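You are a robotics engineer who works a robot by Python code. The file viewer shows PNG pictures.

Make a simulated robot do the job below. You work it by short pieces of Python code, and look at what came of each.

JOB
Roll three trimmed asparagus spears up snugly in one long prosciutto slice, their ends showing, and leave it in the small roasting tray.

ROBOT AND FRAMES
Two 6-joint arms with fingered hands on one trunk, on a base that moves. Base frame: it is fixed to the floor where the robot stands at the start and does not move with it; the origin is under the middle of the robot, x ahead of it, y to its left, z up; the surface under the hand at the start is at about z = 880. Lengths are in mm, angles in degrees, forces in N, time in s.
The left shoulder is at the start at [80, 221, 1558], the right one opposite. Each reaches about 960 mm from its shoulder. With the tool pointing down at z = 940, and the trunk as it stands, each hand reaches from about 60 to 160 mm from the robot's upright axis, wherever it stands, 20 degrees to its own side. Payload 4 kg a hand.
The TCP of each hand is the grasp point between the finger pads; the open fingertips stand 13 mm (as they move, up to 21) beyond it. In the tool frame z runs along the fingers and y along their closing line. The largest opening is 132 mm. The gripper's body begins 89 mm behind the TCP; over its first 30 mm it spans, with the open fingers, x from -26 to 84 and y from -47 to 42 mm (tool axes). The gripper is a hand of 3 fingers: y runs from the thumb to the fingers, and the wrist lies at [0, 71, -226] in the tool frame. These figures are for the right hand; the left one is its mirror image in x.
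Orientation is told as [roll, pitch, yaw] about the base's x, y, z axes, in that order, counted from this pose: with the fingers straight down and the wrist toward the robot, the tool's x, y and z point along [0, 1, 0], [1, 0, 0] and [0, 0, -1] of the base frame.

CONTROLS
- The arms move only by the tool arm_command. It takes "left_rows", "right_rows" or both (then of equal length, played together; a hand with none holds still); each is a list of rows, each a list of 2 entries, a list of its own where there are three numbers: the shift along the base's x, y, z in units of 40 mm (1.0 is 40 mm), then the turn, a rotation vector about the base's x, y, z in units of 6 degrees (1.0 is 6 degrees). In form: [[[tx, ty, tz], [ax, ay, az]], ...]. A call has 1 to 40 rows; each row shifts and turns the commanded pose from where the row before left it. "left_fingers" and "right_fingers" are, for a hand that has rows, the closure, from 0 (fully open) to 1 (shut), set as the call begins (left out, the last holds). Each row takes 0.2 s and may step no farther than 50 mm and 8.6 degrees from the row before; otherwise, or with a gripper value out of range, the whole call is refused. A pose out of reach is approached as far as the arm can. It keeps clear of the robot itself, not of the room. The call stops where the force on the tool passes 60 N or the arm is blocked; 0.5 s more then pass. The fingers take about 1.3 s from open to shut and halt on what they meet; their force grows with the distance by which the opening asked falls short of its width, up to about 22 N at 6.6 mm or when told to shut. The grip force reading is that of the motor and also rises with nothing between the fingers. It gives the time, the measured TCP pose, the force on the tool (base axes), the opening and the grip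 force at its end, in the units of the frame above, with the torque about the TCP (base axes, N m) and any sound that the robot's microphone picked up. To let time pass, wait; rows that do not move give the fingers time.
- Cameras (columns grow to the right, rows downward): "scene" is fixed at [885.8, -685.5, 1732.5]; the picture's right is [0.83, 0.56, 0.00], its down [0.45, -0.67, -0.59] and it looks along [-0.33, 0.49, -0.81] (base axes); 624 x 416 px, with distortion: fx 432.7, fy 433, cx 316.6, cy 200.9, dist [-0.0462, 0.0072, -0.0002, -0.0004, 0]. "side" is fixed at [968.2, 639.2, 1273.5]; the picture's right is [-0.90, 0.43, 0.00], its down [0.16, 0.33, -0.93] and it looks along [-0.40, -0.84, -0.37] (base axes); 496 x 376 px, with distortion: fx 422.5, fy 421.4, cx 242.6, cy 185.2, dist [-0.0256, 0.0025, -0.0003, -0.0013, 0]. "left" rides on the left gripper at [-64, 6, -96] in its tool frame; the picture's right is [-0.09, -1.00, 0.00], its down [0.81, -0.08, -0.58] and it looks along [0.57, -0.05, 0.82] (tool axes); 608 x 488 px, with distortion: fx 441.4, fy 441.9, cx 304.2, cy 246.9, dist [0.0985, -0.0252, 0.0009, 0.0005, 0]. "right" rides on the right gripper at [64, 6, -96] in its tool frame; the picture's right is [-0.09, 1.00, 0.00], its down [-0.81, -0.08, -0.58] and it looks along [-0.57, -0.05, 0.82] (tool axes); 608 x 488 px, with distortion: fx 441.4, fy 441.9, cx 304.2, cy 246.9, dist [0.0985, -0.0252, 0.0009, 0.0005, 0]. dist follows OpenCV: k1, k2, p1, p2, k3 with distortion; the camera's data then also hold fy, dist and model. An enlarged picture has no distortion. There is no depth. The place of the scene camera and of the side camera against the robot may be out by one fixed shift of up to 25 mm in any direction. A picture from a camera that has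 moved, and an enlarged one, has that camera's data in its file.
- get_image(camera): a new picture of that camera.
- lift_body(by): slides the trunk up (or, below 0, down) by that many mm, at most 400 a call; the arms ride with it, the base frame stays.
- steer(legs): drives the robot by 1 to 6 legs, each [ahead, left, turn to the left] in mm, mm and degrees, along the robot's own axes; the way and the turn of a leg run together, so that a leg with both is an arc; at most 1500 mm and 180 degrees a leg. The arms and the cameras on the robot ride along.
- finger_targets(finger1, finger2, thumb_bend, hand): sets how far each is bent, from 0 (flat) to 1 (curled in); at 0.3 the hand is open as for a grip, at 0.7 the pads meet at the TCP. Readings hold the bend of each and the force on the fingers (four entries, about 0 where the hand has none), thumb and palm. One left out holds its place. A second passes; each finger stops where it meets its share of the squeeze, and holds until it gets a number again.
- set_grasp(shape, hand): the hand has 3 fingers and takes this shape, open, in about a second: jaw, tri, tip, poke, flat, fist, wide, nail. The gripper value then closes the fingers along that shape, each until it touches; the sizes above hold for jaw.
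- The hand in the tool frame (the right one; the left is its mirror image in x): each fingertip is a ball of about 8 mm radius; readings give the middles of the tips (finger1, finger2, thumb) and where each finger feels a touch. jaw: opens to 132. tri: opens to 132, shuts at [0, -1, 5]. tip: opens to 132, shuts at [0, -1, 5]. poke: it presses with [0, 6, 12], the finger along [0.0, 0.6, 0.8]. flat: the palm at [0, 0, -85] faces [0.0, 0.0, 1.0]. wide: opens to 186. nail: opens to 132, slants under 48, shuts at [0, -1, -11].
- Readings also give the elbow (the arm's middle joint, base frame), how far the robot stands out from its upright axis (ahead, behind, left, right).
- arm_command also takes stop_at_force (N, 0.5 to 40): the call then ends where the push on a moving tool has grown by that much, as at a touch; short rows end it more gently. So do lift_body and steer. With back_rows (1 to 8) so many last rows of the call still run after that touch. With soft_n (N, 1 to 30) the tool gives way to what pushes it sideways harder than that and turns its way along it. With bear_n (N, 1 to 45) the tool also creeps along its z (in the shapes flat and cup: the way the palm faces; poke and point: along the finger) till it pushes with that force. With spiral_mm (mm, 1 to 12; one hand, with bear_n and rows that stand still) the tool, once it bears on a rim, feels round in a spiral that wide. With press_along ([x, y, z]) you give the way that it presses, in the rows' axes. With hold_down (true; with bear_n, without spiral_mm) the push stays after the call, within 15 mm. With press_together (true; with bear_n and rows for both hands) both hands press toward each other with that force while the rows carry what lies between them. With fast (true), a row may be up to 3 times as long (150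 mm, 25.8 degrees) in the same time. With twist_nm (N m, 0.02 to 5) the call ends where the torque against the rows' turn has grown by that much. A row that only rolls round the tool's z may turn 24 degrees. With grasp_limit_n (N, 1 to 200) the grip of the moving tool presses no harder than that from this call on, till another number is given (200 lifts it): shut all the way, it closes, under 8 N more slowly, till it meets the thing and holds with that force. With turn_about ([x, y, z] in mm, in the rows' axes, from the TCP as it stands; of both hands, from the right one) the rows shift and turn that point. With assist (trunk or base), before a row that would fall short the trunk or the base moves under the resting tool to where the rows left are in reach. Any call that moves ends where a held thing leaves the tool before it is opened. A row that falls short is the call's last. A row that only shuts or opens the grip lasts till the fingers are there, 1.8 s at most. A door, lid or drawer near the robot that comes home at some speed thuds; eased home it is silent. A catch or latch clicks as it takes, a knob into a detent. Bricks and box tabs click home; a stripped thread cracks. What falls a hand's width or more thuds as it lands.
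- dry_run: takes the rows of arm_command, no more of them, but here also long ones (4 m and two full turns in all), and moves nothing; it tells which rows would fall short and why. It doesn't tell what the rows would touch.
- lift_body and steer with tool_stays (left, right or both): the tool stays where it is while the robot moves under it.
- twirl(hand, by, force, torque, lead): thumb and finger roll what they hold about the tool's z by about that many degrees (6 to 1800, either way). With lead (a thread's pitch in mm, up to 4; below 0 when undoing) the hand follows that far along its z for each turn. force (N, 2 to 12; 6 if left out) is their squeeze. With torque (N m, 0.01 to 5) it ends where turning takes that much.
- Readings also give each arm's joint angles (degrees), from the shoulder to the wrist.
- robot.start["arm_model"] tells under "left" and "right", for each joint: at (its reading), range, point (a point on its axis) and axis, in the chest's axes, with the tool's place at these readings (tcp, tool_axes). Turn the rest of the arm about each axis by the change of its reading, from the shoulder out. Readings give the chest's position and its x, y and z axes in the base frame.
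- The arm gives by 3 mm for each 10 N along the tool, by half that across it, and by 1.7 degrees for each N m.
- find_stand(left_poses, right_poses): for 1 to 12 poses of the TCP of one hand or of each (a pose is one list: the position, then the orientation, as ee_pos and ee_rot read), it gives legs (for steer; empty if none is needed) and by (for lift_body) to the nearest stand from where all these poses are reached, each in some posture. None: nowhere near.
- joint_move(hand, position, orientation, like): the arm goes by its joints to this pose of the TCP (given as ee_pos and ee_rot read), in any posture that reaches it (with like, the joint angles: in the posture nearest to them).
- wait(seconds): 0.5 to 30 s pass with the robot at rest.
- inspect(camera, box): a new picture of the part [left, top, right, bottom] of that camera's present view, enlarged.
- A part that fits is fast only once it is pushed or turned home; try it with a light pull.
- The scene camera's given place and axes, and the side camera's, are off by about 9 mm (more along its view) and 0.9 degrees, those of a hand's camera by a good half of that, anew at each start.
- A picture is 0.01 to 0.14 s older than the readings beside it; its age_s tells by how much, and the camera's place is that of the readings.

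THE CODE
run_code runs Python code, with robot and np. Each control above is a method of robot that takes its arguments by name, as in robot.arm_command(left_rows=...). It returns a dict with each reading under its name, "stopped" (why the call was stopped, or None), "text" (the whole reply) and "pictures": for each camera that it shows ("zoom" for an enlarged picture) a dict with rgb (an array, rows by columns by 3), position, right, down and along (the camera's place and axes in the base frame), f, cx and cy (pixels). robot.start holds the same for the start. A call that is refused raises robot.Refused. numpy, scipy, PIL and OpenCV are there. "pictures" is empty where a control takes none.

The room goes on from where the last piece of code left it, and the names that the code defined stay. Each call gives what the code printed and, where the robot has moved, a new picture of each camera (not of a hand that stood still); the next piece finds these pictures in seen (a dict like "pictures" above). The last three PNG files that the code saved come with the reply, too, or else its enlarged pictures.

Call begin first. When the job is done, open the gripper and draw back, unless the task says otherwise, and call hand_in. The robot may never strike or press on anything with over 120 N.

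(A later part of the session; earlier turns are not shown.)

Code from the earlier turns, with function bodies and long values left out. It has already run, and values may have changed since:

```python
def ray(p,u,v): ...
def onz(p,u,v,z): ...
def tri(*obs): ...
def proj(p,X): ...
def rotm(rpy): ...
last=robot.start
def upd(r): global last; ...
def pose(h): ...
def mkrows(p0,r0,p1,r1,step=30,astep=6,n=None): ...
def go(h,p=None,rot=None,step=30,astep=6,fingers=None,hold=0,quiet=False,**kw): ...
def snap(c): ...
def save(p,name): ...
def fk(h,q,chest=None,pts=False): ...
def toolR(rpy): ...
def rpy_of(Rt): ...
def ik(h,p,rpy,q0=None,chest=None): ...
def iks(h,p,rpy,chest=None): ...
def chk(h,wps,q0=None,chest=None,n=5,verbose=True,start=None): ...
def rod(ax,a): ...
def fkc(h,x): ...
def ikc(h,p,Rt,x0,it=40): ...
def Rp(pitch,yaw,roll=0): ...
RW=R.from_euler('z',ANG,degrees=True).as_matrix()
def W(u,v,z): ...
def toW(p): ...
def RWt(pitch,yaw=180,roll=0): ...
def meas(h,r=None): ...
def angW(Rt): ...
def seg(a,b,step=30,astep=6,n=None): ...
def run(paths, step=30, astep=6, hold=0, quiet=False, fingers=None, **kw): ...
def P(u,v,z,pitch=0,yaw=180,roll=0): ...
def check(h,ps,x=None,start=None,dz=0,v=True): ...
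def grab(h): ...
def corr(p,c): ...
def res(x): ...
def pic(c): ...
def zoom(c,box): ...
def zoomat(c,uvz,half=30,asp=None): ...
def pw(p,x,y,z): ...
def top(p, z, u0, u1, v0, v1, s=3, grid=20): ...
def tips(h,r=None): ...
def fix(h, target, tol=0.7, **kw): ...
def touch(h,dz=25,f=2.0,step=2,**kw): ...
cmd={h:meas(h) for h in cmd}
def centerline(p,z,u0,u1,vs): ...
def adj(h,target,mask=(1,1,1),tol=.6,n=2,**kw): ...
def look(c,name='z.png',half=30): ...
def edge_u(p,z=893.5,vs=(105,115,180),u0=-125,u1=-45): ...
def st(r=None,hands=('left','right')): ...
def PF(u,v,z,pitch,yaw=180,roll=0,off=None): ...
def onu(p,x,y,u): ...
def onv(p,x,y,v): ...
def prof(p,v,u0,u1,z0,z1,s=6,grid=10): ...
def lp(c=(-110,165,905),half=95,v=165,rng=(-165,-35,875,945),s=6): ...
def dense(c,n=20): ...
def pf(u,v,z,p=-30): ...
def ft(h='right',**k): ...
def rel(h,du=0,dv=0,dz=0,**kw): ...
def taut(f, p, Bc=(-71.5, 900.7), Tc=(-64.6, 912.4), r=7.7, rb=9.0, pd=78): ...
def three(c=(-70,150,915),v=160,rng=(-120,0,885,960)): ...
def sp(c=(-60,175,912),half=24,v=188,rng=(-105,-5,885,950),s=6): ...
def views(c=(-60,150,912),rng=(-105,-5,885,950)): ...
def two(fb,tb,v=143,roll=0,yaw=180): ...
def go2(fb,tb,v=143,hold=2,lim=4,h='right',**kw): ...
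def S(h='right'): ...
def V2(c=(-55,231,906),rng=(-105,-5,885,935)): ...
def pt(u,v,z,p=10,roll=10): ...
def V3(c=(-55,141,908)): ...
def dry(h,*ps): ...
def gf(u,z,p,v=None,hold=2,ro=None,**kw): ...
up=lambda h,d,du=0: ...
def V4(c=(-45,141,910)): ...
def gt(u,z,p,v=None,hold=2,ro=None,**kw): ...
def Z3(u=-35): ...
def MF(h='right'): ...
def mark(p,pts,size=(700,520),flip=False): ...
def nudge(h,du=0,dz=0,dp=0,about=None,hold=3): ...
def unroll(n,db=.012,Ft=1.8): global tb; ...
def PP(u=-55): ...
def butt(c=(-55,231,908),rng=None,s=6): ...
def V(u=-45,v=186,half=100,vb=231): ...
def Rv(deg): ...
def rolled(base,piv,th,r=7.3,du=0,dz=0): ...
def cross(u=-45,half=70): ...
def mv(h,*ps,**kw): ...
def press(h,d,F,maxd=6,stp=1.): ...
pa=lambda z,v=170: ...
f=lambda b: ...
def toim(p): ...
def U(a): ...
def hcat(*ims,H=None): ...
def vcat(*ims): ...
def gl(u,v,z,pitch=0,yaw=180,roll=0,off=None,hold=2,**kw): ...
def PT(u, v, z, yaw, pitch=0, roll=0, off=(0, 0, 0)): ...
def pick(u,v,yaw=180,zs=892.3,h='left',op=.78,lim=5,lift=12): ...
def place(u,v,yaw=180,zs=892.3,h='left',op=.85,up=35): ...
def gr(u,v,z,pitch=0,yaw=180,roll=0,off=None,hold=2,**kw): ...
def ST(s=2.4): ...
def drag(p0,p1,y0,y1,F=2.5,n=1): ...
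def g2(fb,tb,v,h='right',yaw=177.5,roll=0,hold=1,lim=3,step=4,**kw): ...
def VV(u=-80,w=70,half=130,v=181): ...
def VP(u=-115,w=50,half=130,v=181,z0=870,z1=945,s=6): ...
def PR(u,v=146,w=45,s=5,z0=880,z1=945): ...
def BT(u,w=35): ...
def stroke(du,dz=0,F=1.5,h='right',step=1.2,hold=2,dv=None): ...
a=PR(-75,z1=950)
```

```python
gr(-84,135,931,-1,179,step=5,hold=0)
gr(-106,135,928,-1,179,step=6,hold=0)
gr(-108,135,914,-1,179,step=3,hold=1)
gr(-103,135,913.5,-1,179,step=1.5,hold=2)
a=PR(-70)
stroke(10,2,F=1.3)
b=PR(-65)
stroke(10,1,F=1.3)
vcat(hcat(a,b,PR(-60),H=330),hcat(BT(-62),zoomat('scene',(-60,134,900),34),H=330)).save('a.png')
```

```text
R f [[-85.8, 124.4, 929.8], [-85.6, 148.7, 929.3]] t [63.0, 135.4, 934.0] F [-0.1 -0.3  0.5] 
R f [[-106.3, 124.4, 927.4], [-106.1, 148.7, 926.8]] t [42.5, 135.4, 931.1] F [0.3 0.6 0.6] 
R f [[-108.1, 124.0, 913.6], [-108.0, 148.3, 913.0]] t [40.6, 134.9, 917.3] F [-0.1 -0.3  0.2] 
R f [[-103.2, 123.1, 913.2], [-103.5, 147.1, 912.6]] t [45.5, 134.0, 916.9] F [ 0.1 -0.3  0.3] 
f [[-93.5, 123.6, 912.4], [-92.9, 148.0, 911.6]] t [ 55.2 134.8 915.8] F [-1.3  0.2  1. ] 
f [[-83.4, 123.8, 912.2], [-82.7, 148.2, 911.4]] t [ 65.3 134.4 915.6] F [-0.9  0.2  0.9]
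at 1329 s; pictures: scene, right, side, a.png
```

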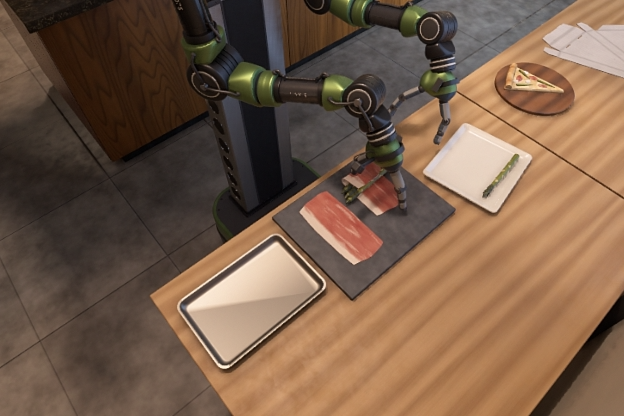

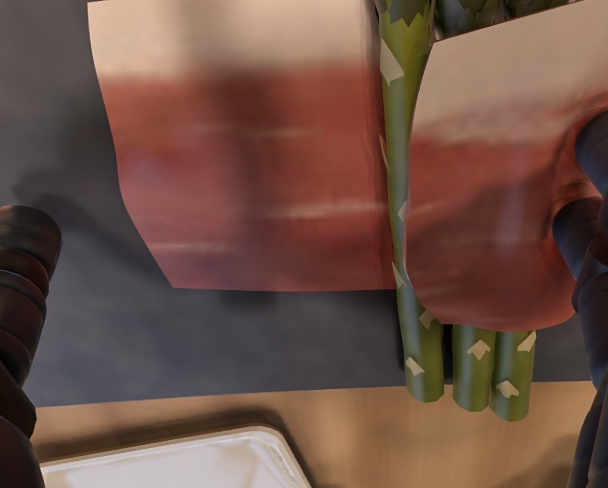

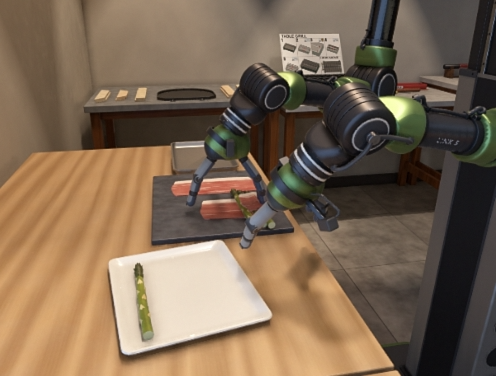

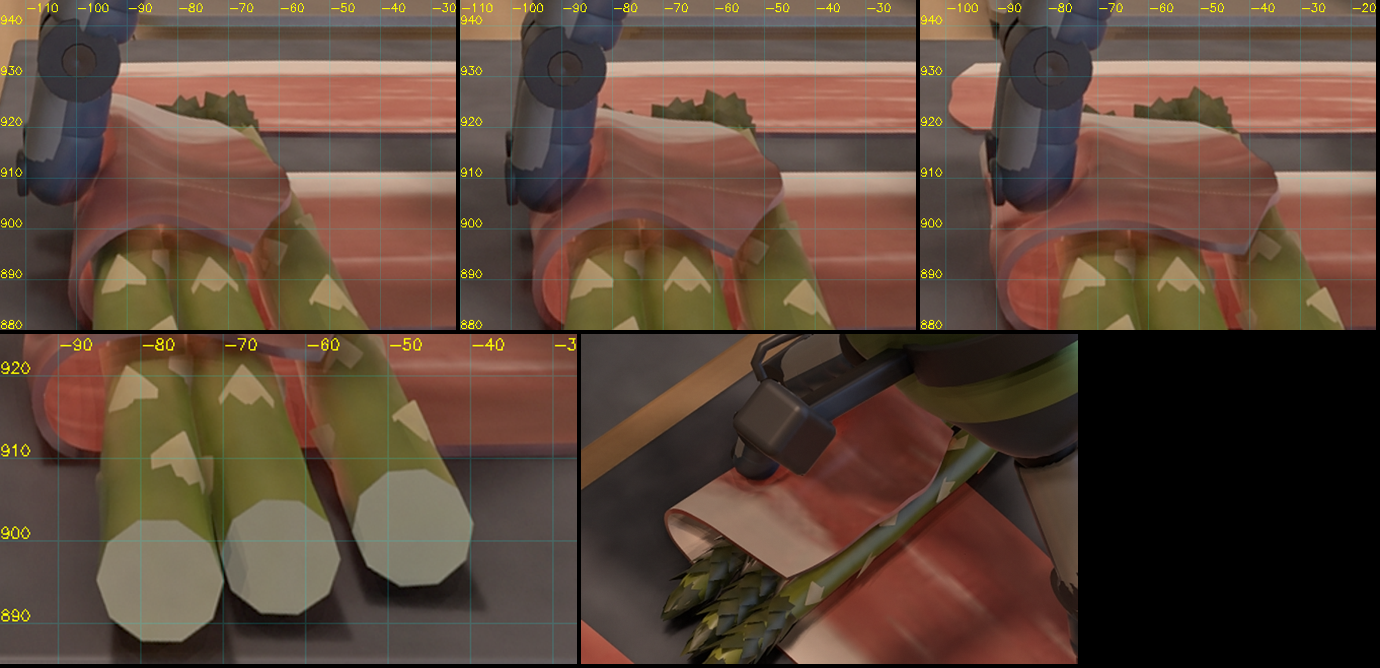

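```python
gr(-86,135,935,-1,179,step=3,hold=1)
mv('right',PT(-60,138,965,179,5),fingers=.55,step=15,hold=4,quiet=True)
hcat(top(snap('right'),905,-110,10,50,235,s=3.2,grid=10),vcat(PR(-60,v=180,z0=885,z1=935,s=6),BT(-60))).save('a.png')
```

```text
R f [[-84.7, 122.3, 934.9], [-84.1, 146.7, 933.9]] t [64.0, 133.5, 937.8] F [-0.1  0.8 -0.6]
at 1333 s; pictures: scene, right, side, a.png
```

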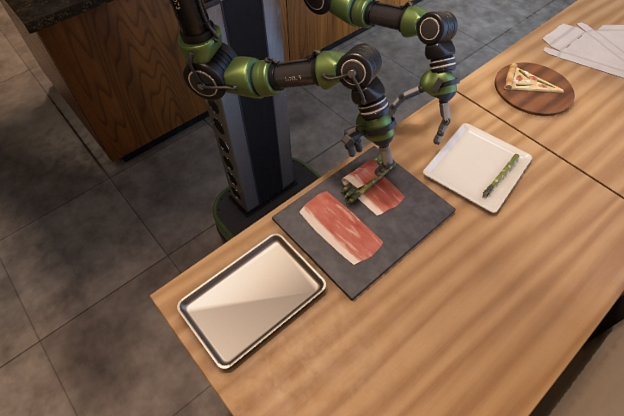

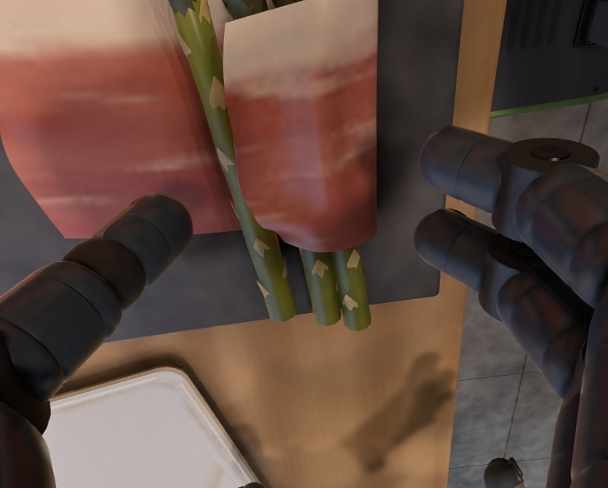

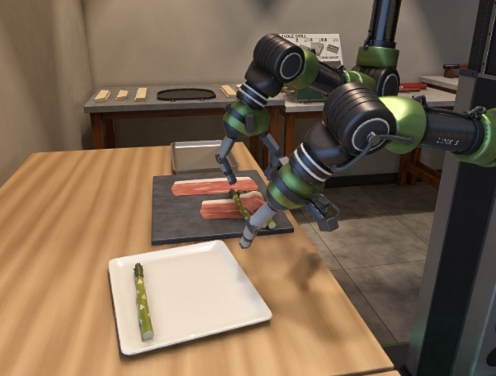

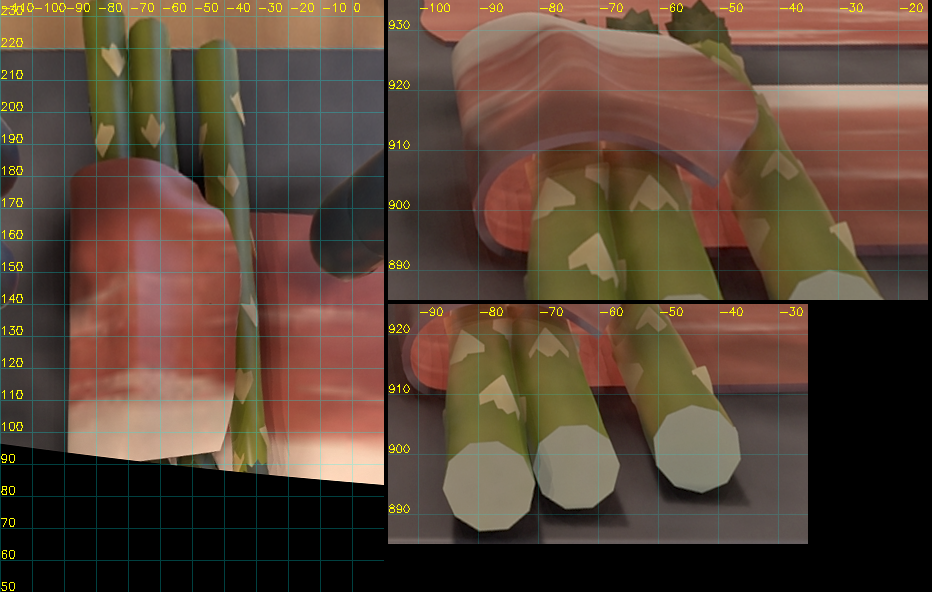

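```python
g2((-72,940),(-10,925),141,yaw=181,hold=1,lim=5,step=10)
g2((-71,925),(-13,910),141,yaw=181,hold=2,lim=5,step=4)
a=PR(-55,v=160,z0=885,z1=940)
g2((-70,918.5),(-15,906.5),141,yaw=181,hold=3,lim=5,step=2)
vcat(hcat(a,PR(-55,v=160,z0=885,z1=940)),hcat(snap('right'),zoomat('scene',(-55,134,900),34),H=340)).save('a.png')
```

```text
f [-72.3 939.3] t [ -9.9 925.5] v 141.0 p 14 F [ 0.2 -0.3  0.1] ff [0.  0.  0.1] 
f [-68.9 925.5] t [-11.2 910.3] v 142.0 p 15 F [-0.1  0.2  0.3] ff [0. 0. 0.] 
f [-70.4 919. ] t [-14.7 906.9] v 141.0 p 12 F [0.1 0.3 0.6] ff [0. 0. 0.]
at 1338 s; pictures: scene, right, side, a.png
```

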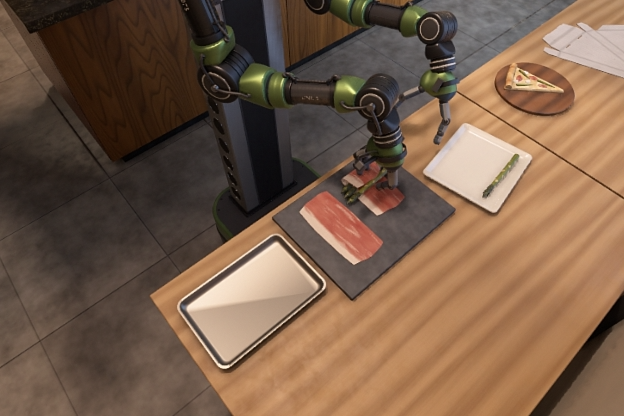

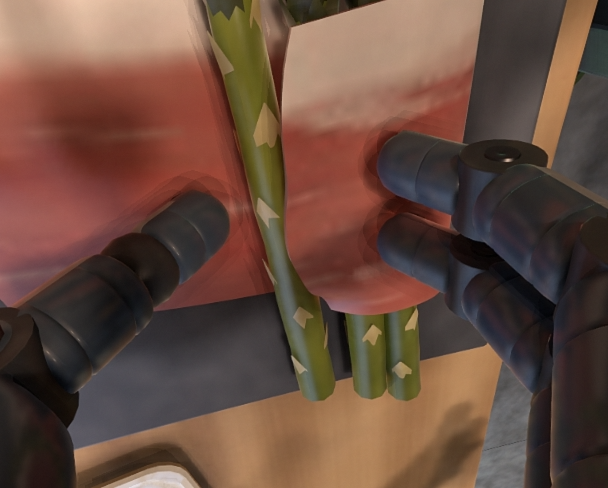

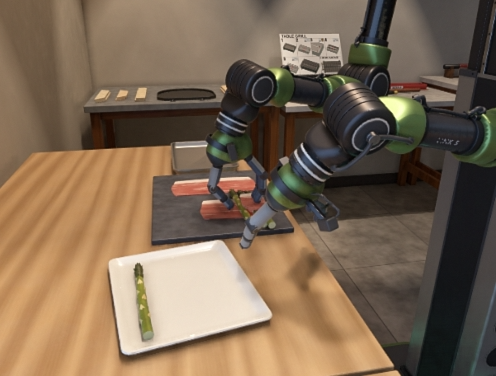

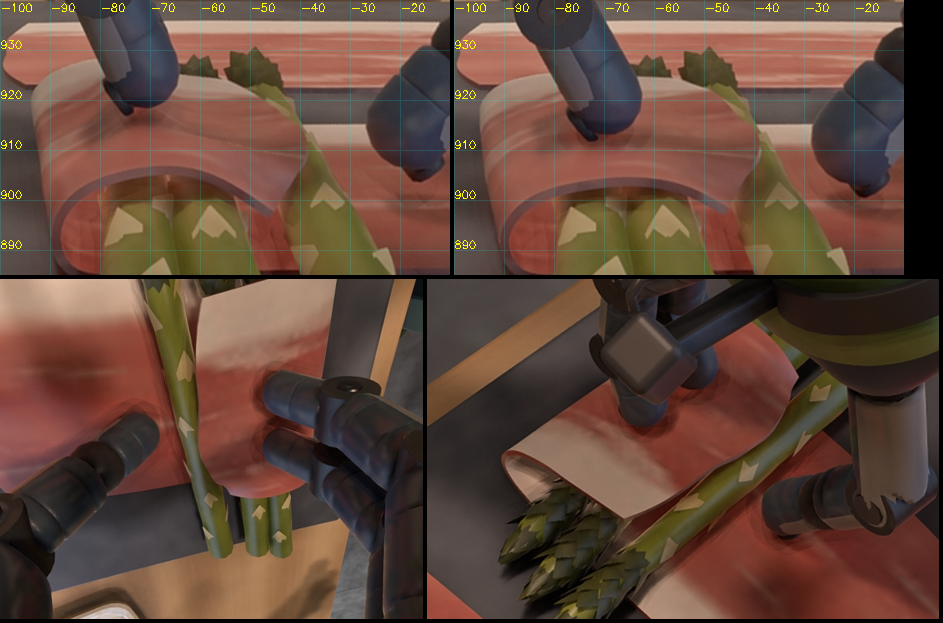

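```python
g2((-67,916.5),(-15,906.5),141,yaw=181,hold=3,lim=5,step=2)
a=PR(-55,v=178,z0=885,z1=940)
g2((-67,915),(-15,906.5),141,yaw=181,hold=3,lim=5,step=2)
vcat(hcat(a,PR(-55,v=178,z0=885,z1=940)),hcat(snap('right'),zoomat('scene',(-55,134,900),34),H=340)).save('a.png')
```

```text
f [-66.9 917.8] t [-14.2 906.8] v 142.3 p 11 F [-0.7  0.2  3.2] ff [0.1 0.1 0.1] 
f [-65.5 917. ] t [-13.7 907.7] v 142.4 p 9 F [-0.6 -0.8  7. ] ff [0. 0. 0.]
at 1340 s; pictures: scene, side, a.png
```

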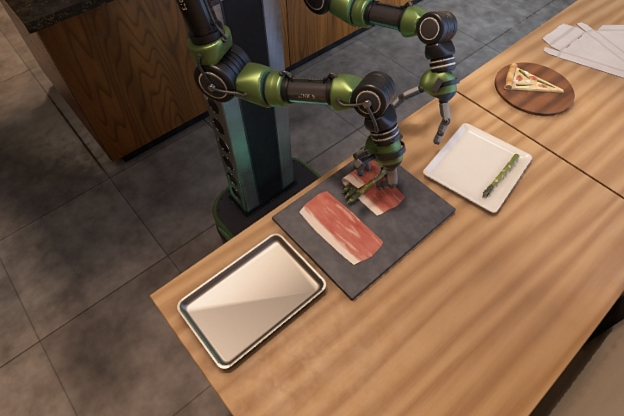

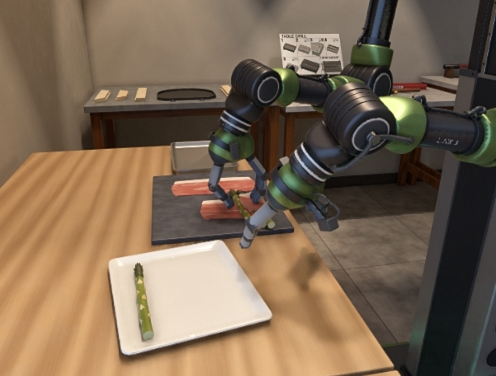

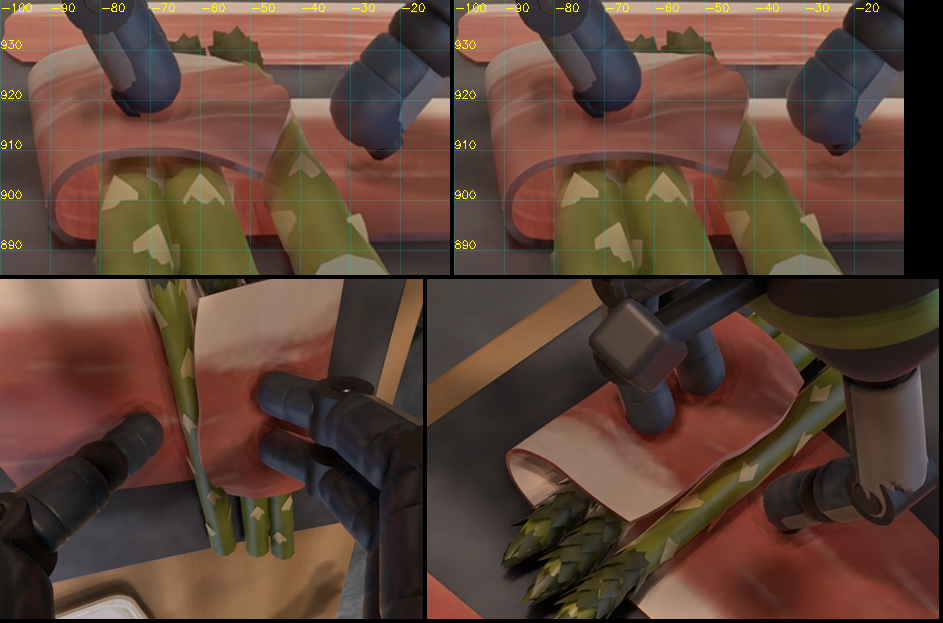

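```python
g2((-67,916.8),(-20,906.5),141,yaw=181,hold=3,lim=5,step=2)
g2((-67,916.8),(-26,906.5),141,yaw=181,hold=3,lim=5,step=2)
a=PR(-55,v=178,z0=885,z1=940)
g2((-67,916.8),(-31,906.5),141,yaw=181,hold=3,lim=5,step=2)
vcat(hcat(a,PR(-55,v=178,z0=885,z1=940)),hcat(snap('right'),zoomat('scene',(-55,134,900),34),H=340)).save('a.png')
```

```text
f [-65.2 918.6] t [-17.9 907.7] v 141.1 p 12 F [-0.5 -0.9  3.8] ff [0.  0.1 0.1] 
f [-67.6 916.1] t [-24.2 905.4] v 142.4 p 14 F [ 0.1 -1.1  3.6] ff [0. 0. 0.] 
f [-66.  918.4] t [-29.6 908. ] v 142.2 p 16 F [ 0.9 -0.5  3.3] ff [0.  0.  2.1]
at 1345 s; pictures: scene, right, side, a.png
```

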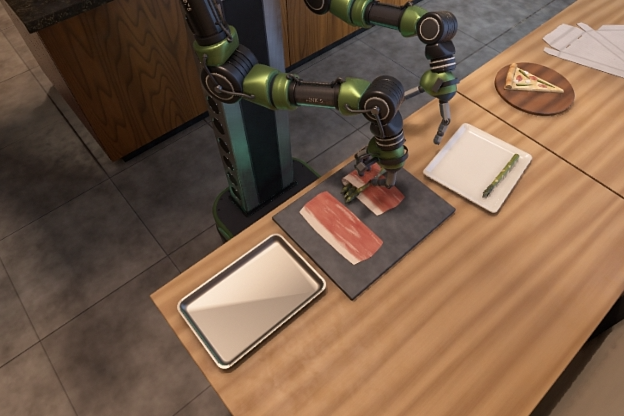

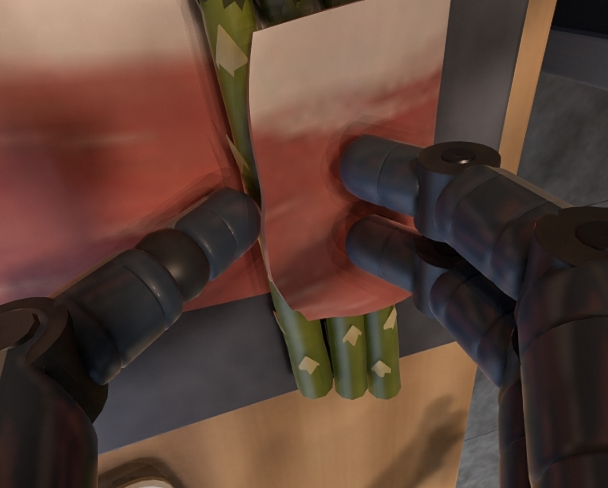

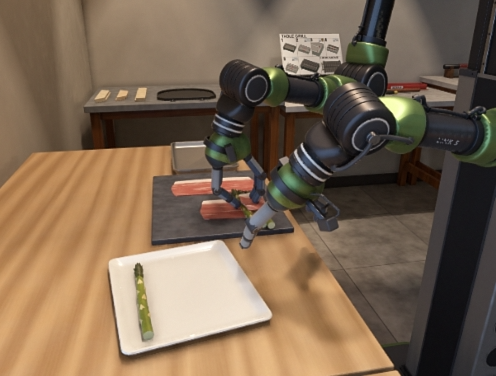

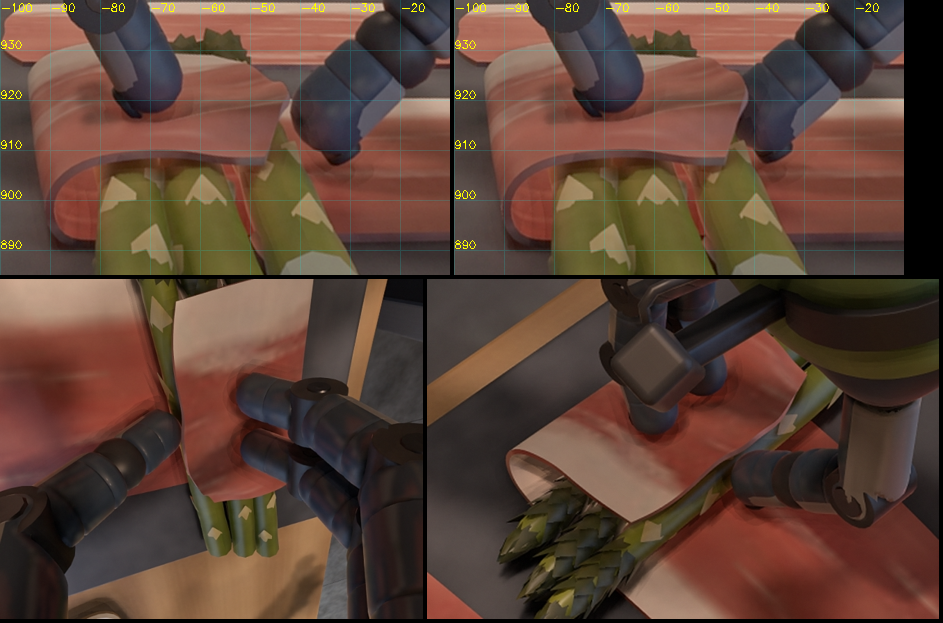

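```python
g2((-67,921.5),(-30,906.8),143,yaw=180,hold=3,lim=5,step=2)
g2((-74,921.5),(-37,906.8),143,yaw=180,hold=2,lim=5,step=1.5)
a=PR(-65,v=178,z0=885,z1=940)
g2((-81,921.5),(-44,906.8),143,yaw=180,hold=2,lim=5,step=1.5)
vcat(hcat(a,PR(-70,v=178,z0=885,z1=940)),hcat(top(snap('right'),903,-120,-20,60,235,s=2.2,grid=10),zoomat('scene',(-70,134,900),36),H=380)).save('a.png')
```

```text
f [-67.2 921.1] t [-30.2 904.5] v 144.6 p 22 F [ 0.8 -0.3 -0.1] ff [0.1 0.  0.4] 
f [-72.2 921.8] t [-36.5 906.9] v 142.9 p 22 F [ 0.6 -0.1  0.3] ff [0.  0.  1.2] 
f [-80.8 921.2] t [-44.3 906.8] v 142.8 p 22 F [ 0.5 -0.2  0.5] ff [0.  0.  0.9]
at 1349 s; pictures: scene, right, side, a.png
```

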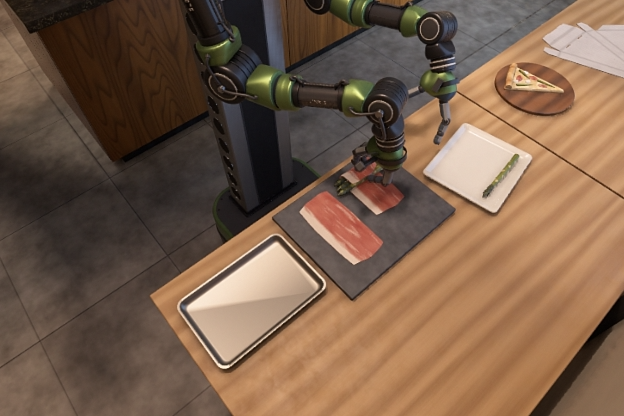

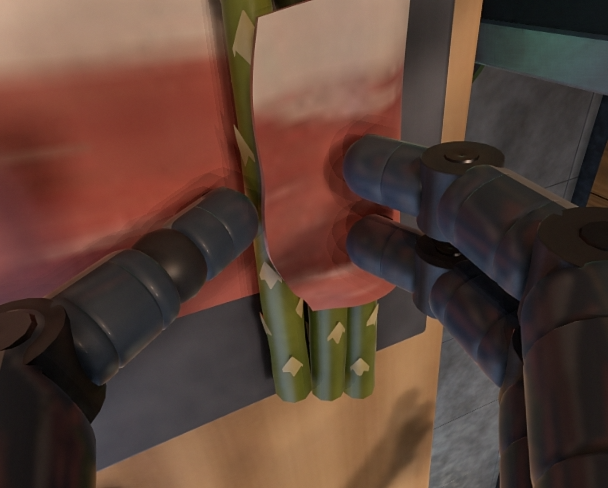

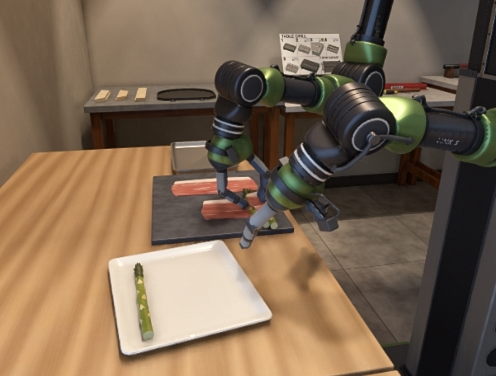

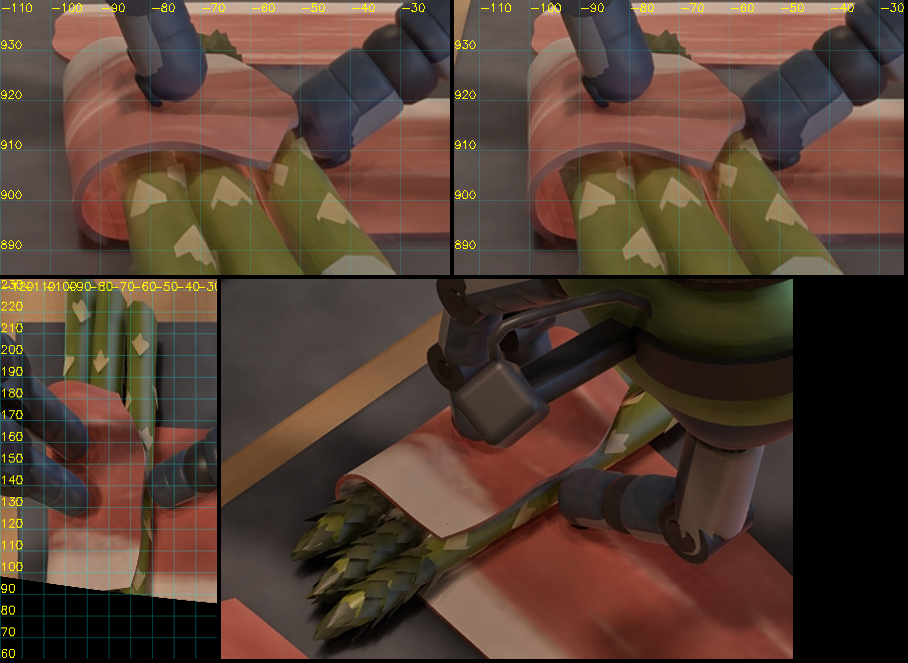

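```python
g2((-80,924),(-39,908),143,yaw=180,hold=2,lim=5,step=2)
g2((-79,924),(-38,907),160,yaw=180,hold=2,lim=5,step=3)
g2((-86,922.5),(-46,906.8),160,yaw=180,hold=2,lim=5,step=1.5)
a=PR(-75,v=178,z0=885,z1=940)
g2((-90,922.5),(-50,906.8),160,yaw=180,hold=2,lim=5,step=1.5)
vcat(hcat(a,PR(-75,v=178,z0=885,z1=940)),hcat(BT(-75),zoomat('scene',(-70,134,900),36),H=300)).save('a.png')
```

```text
f [-80.6 921.9] t [-39.1 907.2] v 142.7 p 21 F [-0.   0.1  0.1] ff [0.1 0.1 0. ] 
f [-79.7 922.9] t [-38.6 907.3] v 160.4 p 23 F [-0.2 -0.2 -0.3] ff [0. 0. 0.] 
f [-86.5 921.9] t [-45.8 905.6] v 160.5 p 21 F [0.1 0.3 0.2] ff [0.  0.1 0.4] 
f [-90.2 921.3] t [-51.3 904.6] v 159.3 p 21 F [1.2 0.3 0.4] ff [0.  0.  1.1]
at 1355 s; pictures: scene, right, side, a.png
```

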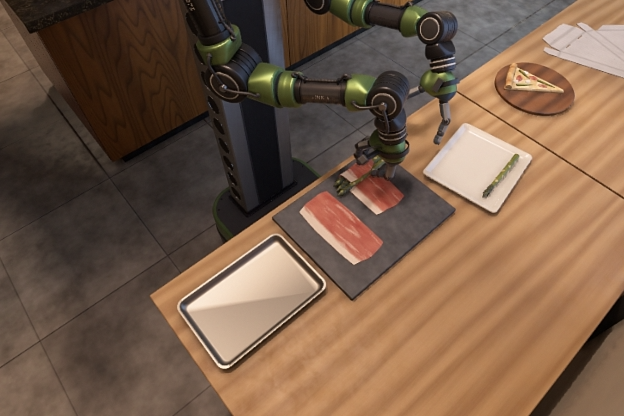

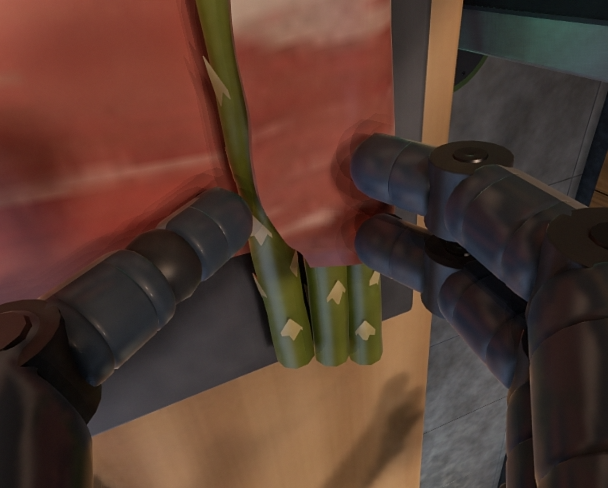

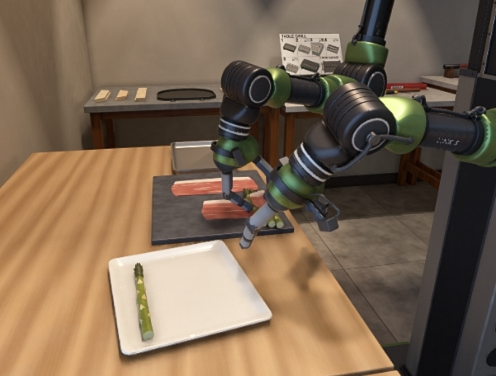

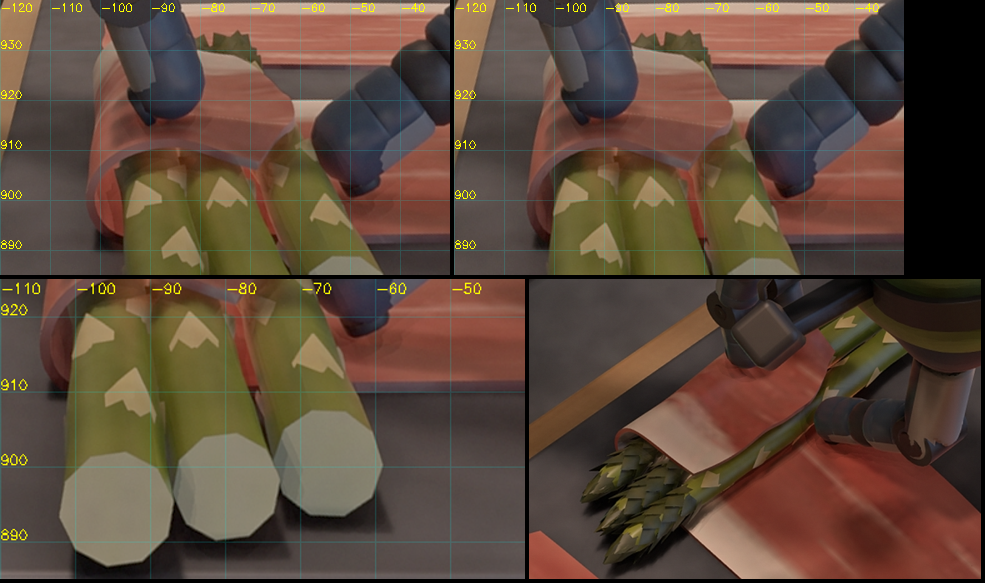

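```python
g2((-90,922.5),(-46,908),160,yaw=180,hold=1,lim=5,step=2)
rel('right',0,0,25,step=3,hold=1,quiet=True)
mv('right',PT(0,132,965,178,0),fingers=.6,step=15,hold=3,quiet=True)
mv('left',P(-35,322,942,0,-160,-33),step=15,hold=1,quiet=True);print(tips('left').round(1))
hcat(top(snap('right'),894,-110,70,70,200,s=3.6,grid=10),PR(-65,v=178,z0=885,z1=940)).save('a.png')
```

```text
f [-90.2 921.9] t [-46.1 908.5] v 160.8 p 18 F [0.3 0.1 0.4] ff [0. 0. 0.] 
[[-104.4  312.2  947.8]
 [ -96.5  294.   959.6]
 [  26.4  342.1  929.4]]
at 1361 s; pictures: scene, right, left, side, a.png
```

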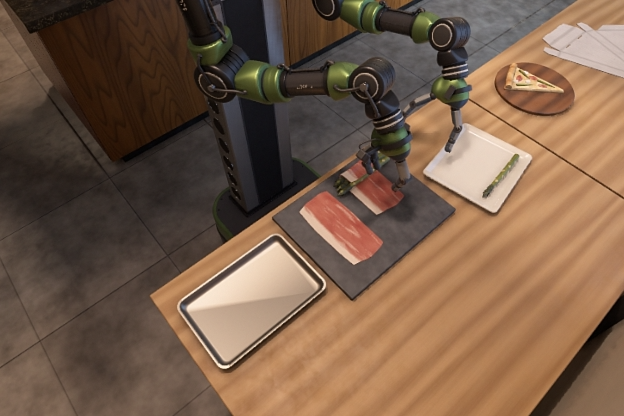

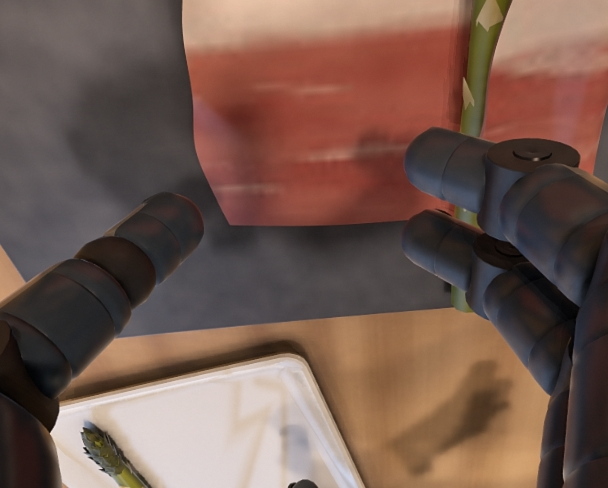

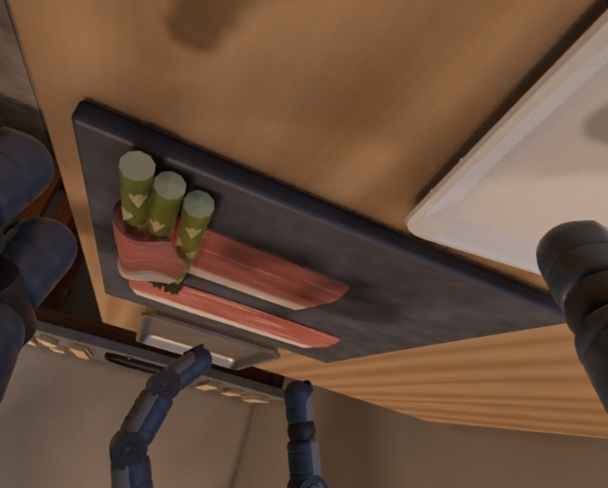

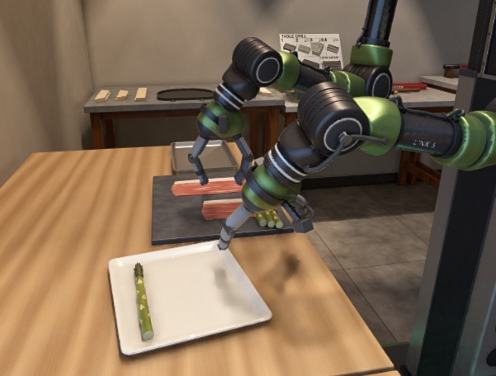

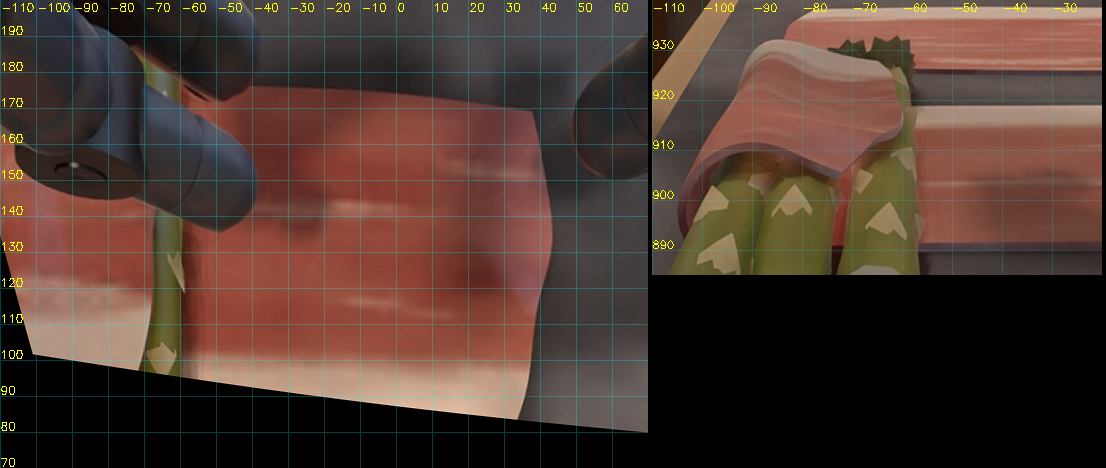

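```python
g2((-16,915),(34,915),128,yaw=178,hold=3,lim=8,step=10)
g2((-16,900),(34,900),128,yaw=178,hold=2,lim=8,step=1.5,stop_at_force=2.5)
def clos(fc,du=0,F=5,hold=3,h='right',n=3,**kw):
    p,Rr=cmd[h]
    r=mv(h,(p+RW@np.array([du,0,0]),Rr),fingers=fc,step=max(abs(du)/n,.5),hold=hold,bear_n=F,quiet=True,**kw)
    t=tips(h);print('f',t[:2].round(1).tolist(),'t',t[2].round(1),'F',MF(h),(r['stopped'] or '')[:50])
clos(.75,0,hold=5)
a=PR(10,v=150,z0=885,z1=935)
clos(.81,-3)
clos(.87,-3)
vcat(hcat(a,PR(10,v=150,z0=885,z1=935)),hcat(snap('right'),zoomat('scene',(0,130,900),34),H=340)).save('a.png')
```

```text
f [-16.2 915. ] t [ 33.8 915.1] v 126.9 p -0 F [-0.1 -0.5 -0.2] ff [0.  0.1 0. ] 
R uvz [  9.4 128.1 908.7] pyr [  1.4 178.    0.1] F [-0.3  0.   0.2] w 32.8 gf 0.1 ff [0.1, 0.0, 0.1, 0.0, 0.0, 0.1] | cmd [  9.4 128.1 908.7]
STOPPED stopped in row 10 (right hand): the force on the tool changed by as much as was asked; the commanded pose now 
f [-15.3 903.8] t [ 34.7 903.9] v 127.2 p -0 F [-0.3  0.   0.2] ff [0.1 0.  0. ] stopped in row 10 (right hand): the forc
f [[-15.1, 116.5, 902.9], [-15.0, 141.2, 903.7]] t [ 35. 127. 904.] F [ 0.3 -0.9  4.2] 
f [[-15.4, 117.5, 902.2], [-15.0, 141.2, 901.9]] t [ 24.2 127.5 902.4] F [0.3 0.1 3.6] 
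f [[-16.0, 116.1, 903.2], [-14.0, 140.4, 903.4]] t [ 18.5 127.7 903.3] F [-0.9 -0.4  6.2]
at 1370 s; pictures: scene, right, side, a.png
```

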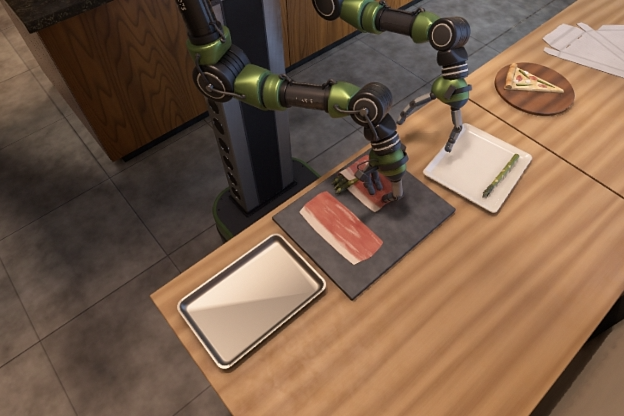

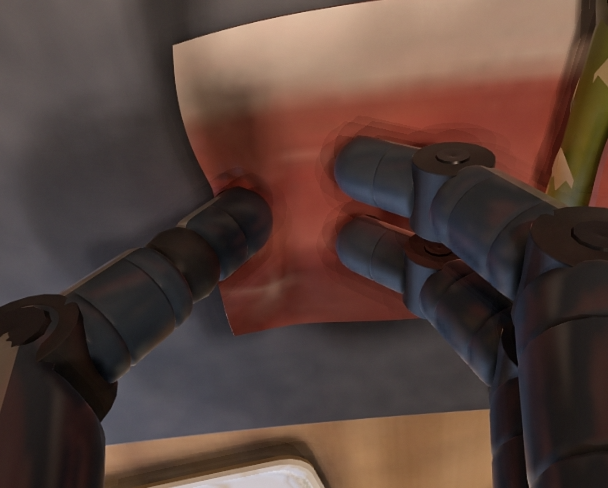

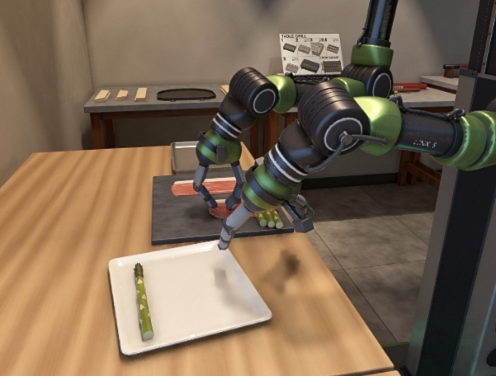

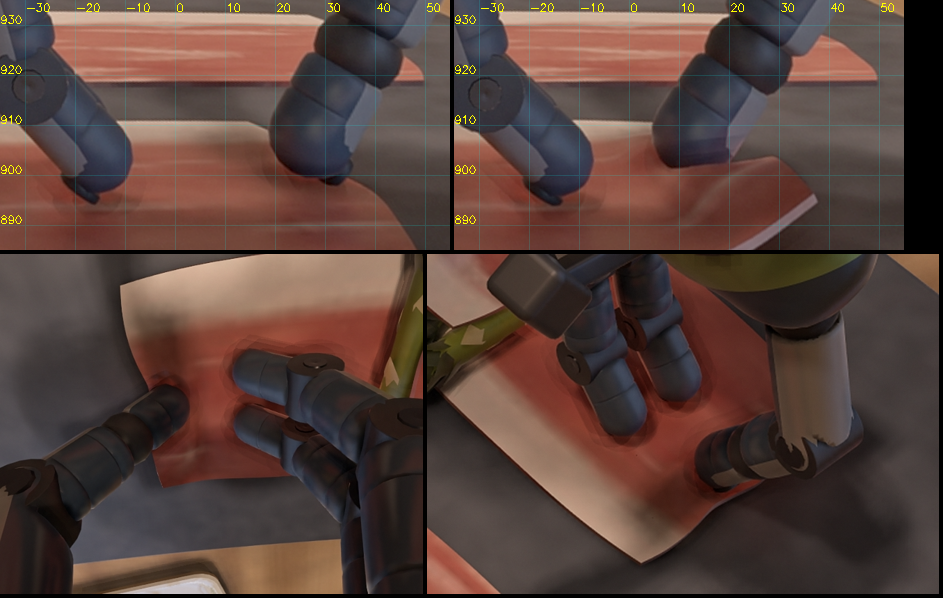

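```python
clos(.93,-3)
a=PR(10,v=150,z0=885,z1=935);a2=zoomat('scene',(0,130,900),30)
clos(1.,-3)
vcat(hcat(a,PR(10,v=170,z0=885,z1=935)),hcat(a2,snap('right'),zoomat('scene',(0,130,900),30),H=300)).save('a.png')
```

```text
R uvz [ -0.4 129.  908.3] pyr [  1.2 178.   -0.2] F [-1.5  0.2  5. ] w 9.2 gf 0.1 ff [0.0, 0.1, 0.0, 0.0, 0.1, 0.1] | cmd [ -0.4 129.  908.3]
STOPPED stopped in row 5 (right hand): the held thing left the tool; the commanded pose is now the measured one
f [[-15.6, 118.5, 902.5], [-14.7, 142.4, 902.2]] t [ 13.  129.4 902.2] F [-1.7  0.8  4.9] 
f [[-7.3, 116.4, 902.8], [-6.8, 140.0, 903.4]] t [  1.5 127.2 904.1] F [ 2.2 -0.5  4.6]
at 1375 s; pictures: scene, right, side, a.png
```

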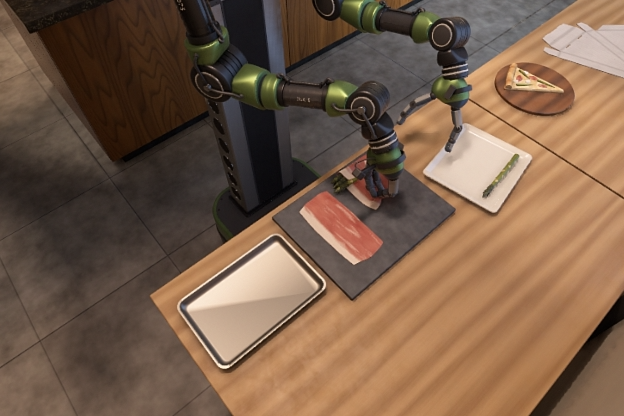

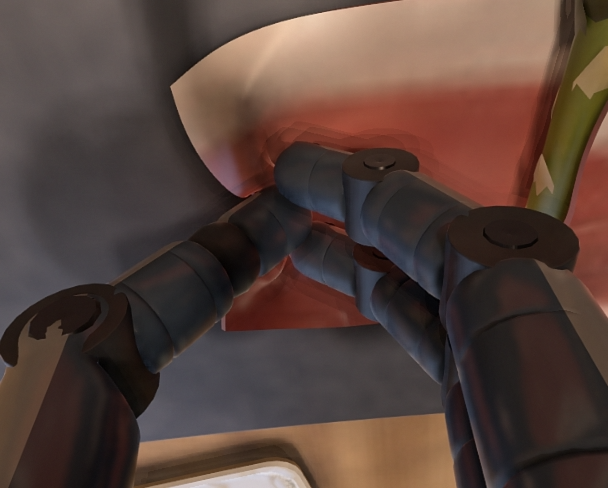

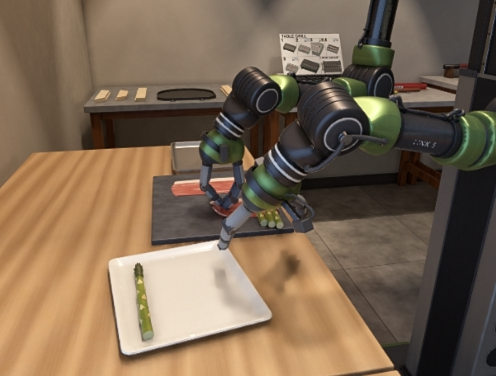

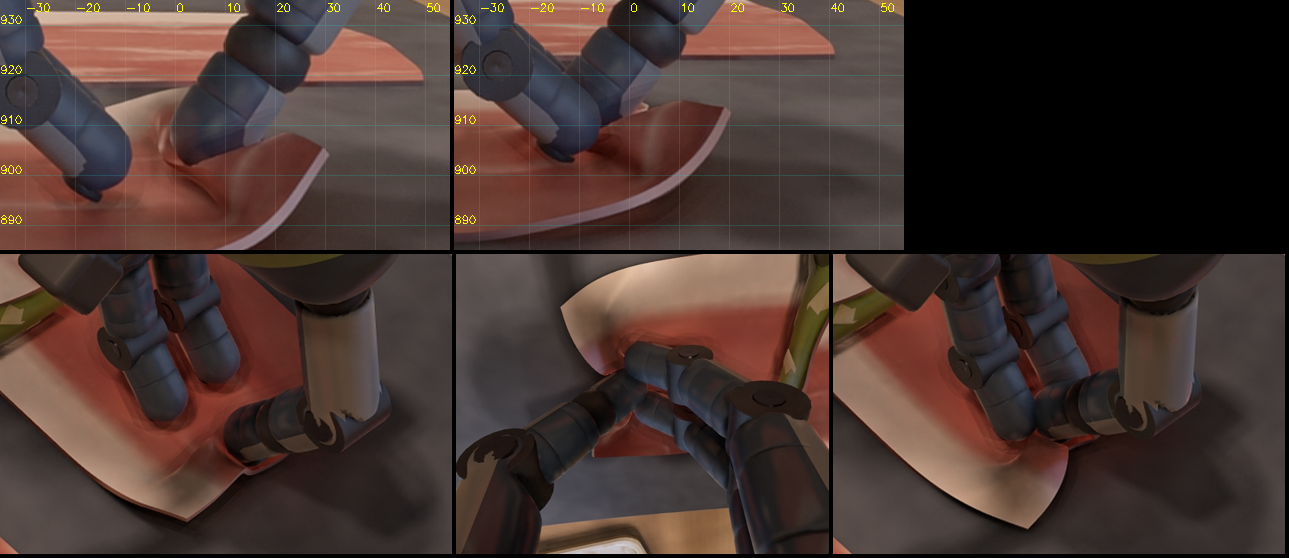

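```python
print(last['right_width'],last['right_bend'],last['right_fingertips'],last['right_finger_force'])
rel('right',-2,0,14,step=2,hold=3,quiet=True);S();print(last['right_width'],last['right_finger_force'])
hcat(PR(0,v=160,z0=885,z1=945),snap('right'),zoomat('scene',(0,130,905),30),H=330).save('a.png')
```

```text
0.0 [0.72, 0.72, 0.7] [[11.7, 2.6, 5.5], [-11.9, 2.9, 4.8], [0.6, -5.8, 4.0]] 8.0
f [ -9.8 916.6] t [ -2.1 918.4] v 128.2 F [ 0.3 -0.3 -0.5] ff [0. 0. 0. 0. 0. 0.] bend [0.72, 0.72, 0.7] None
0.0 8.1
at 1377 s; pictures: scene, right, side, a.png
```

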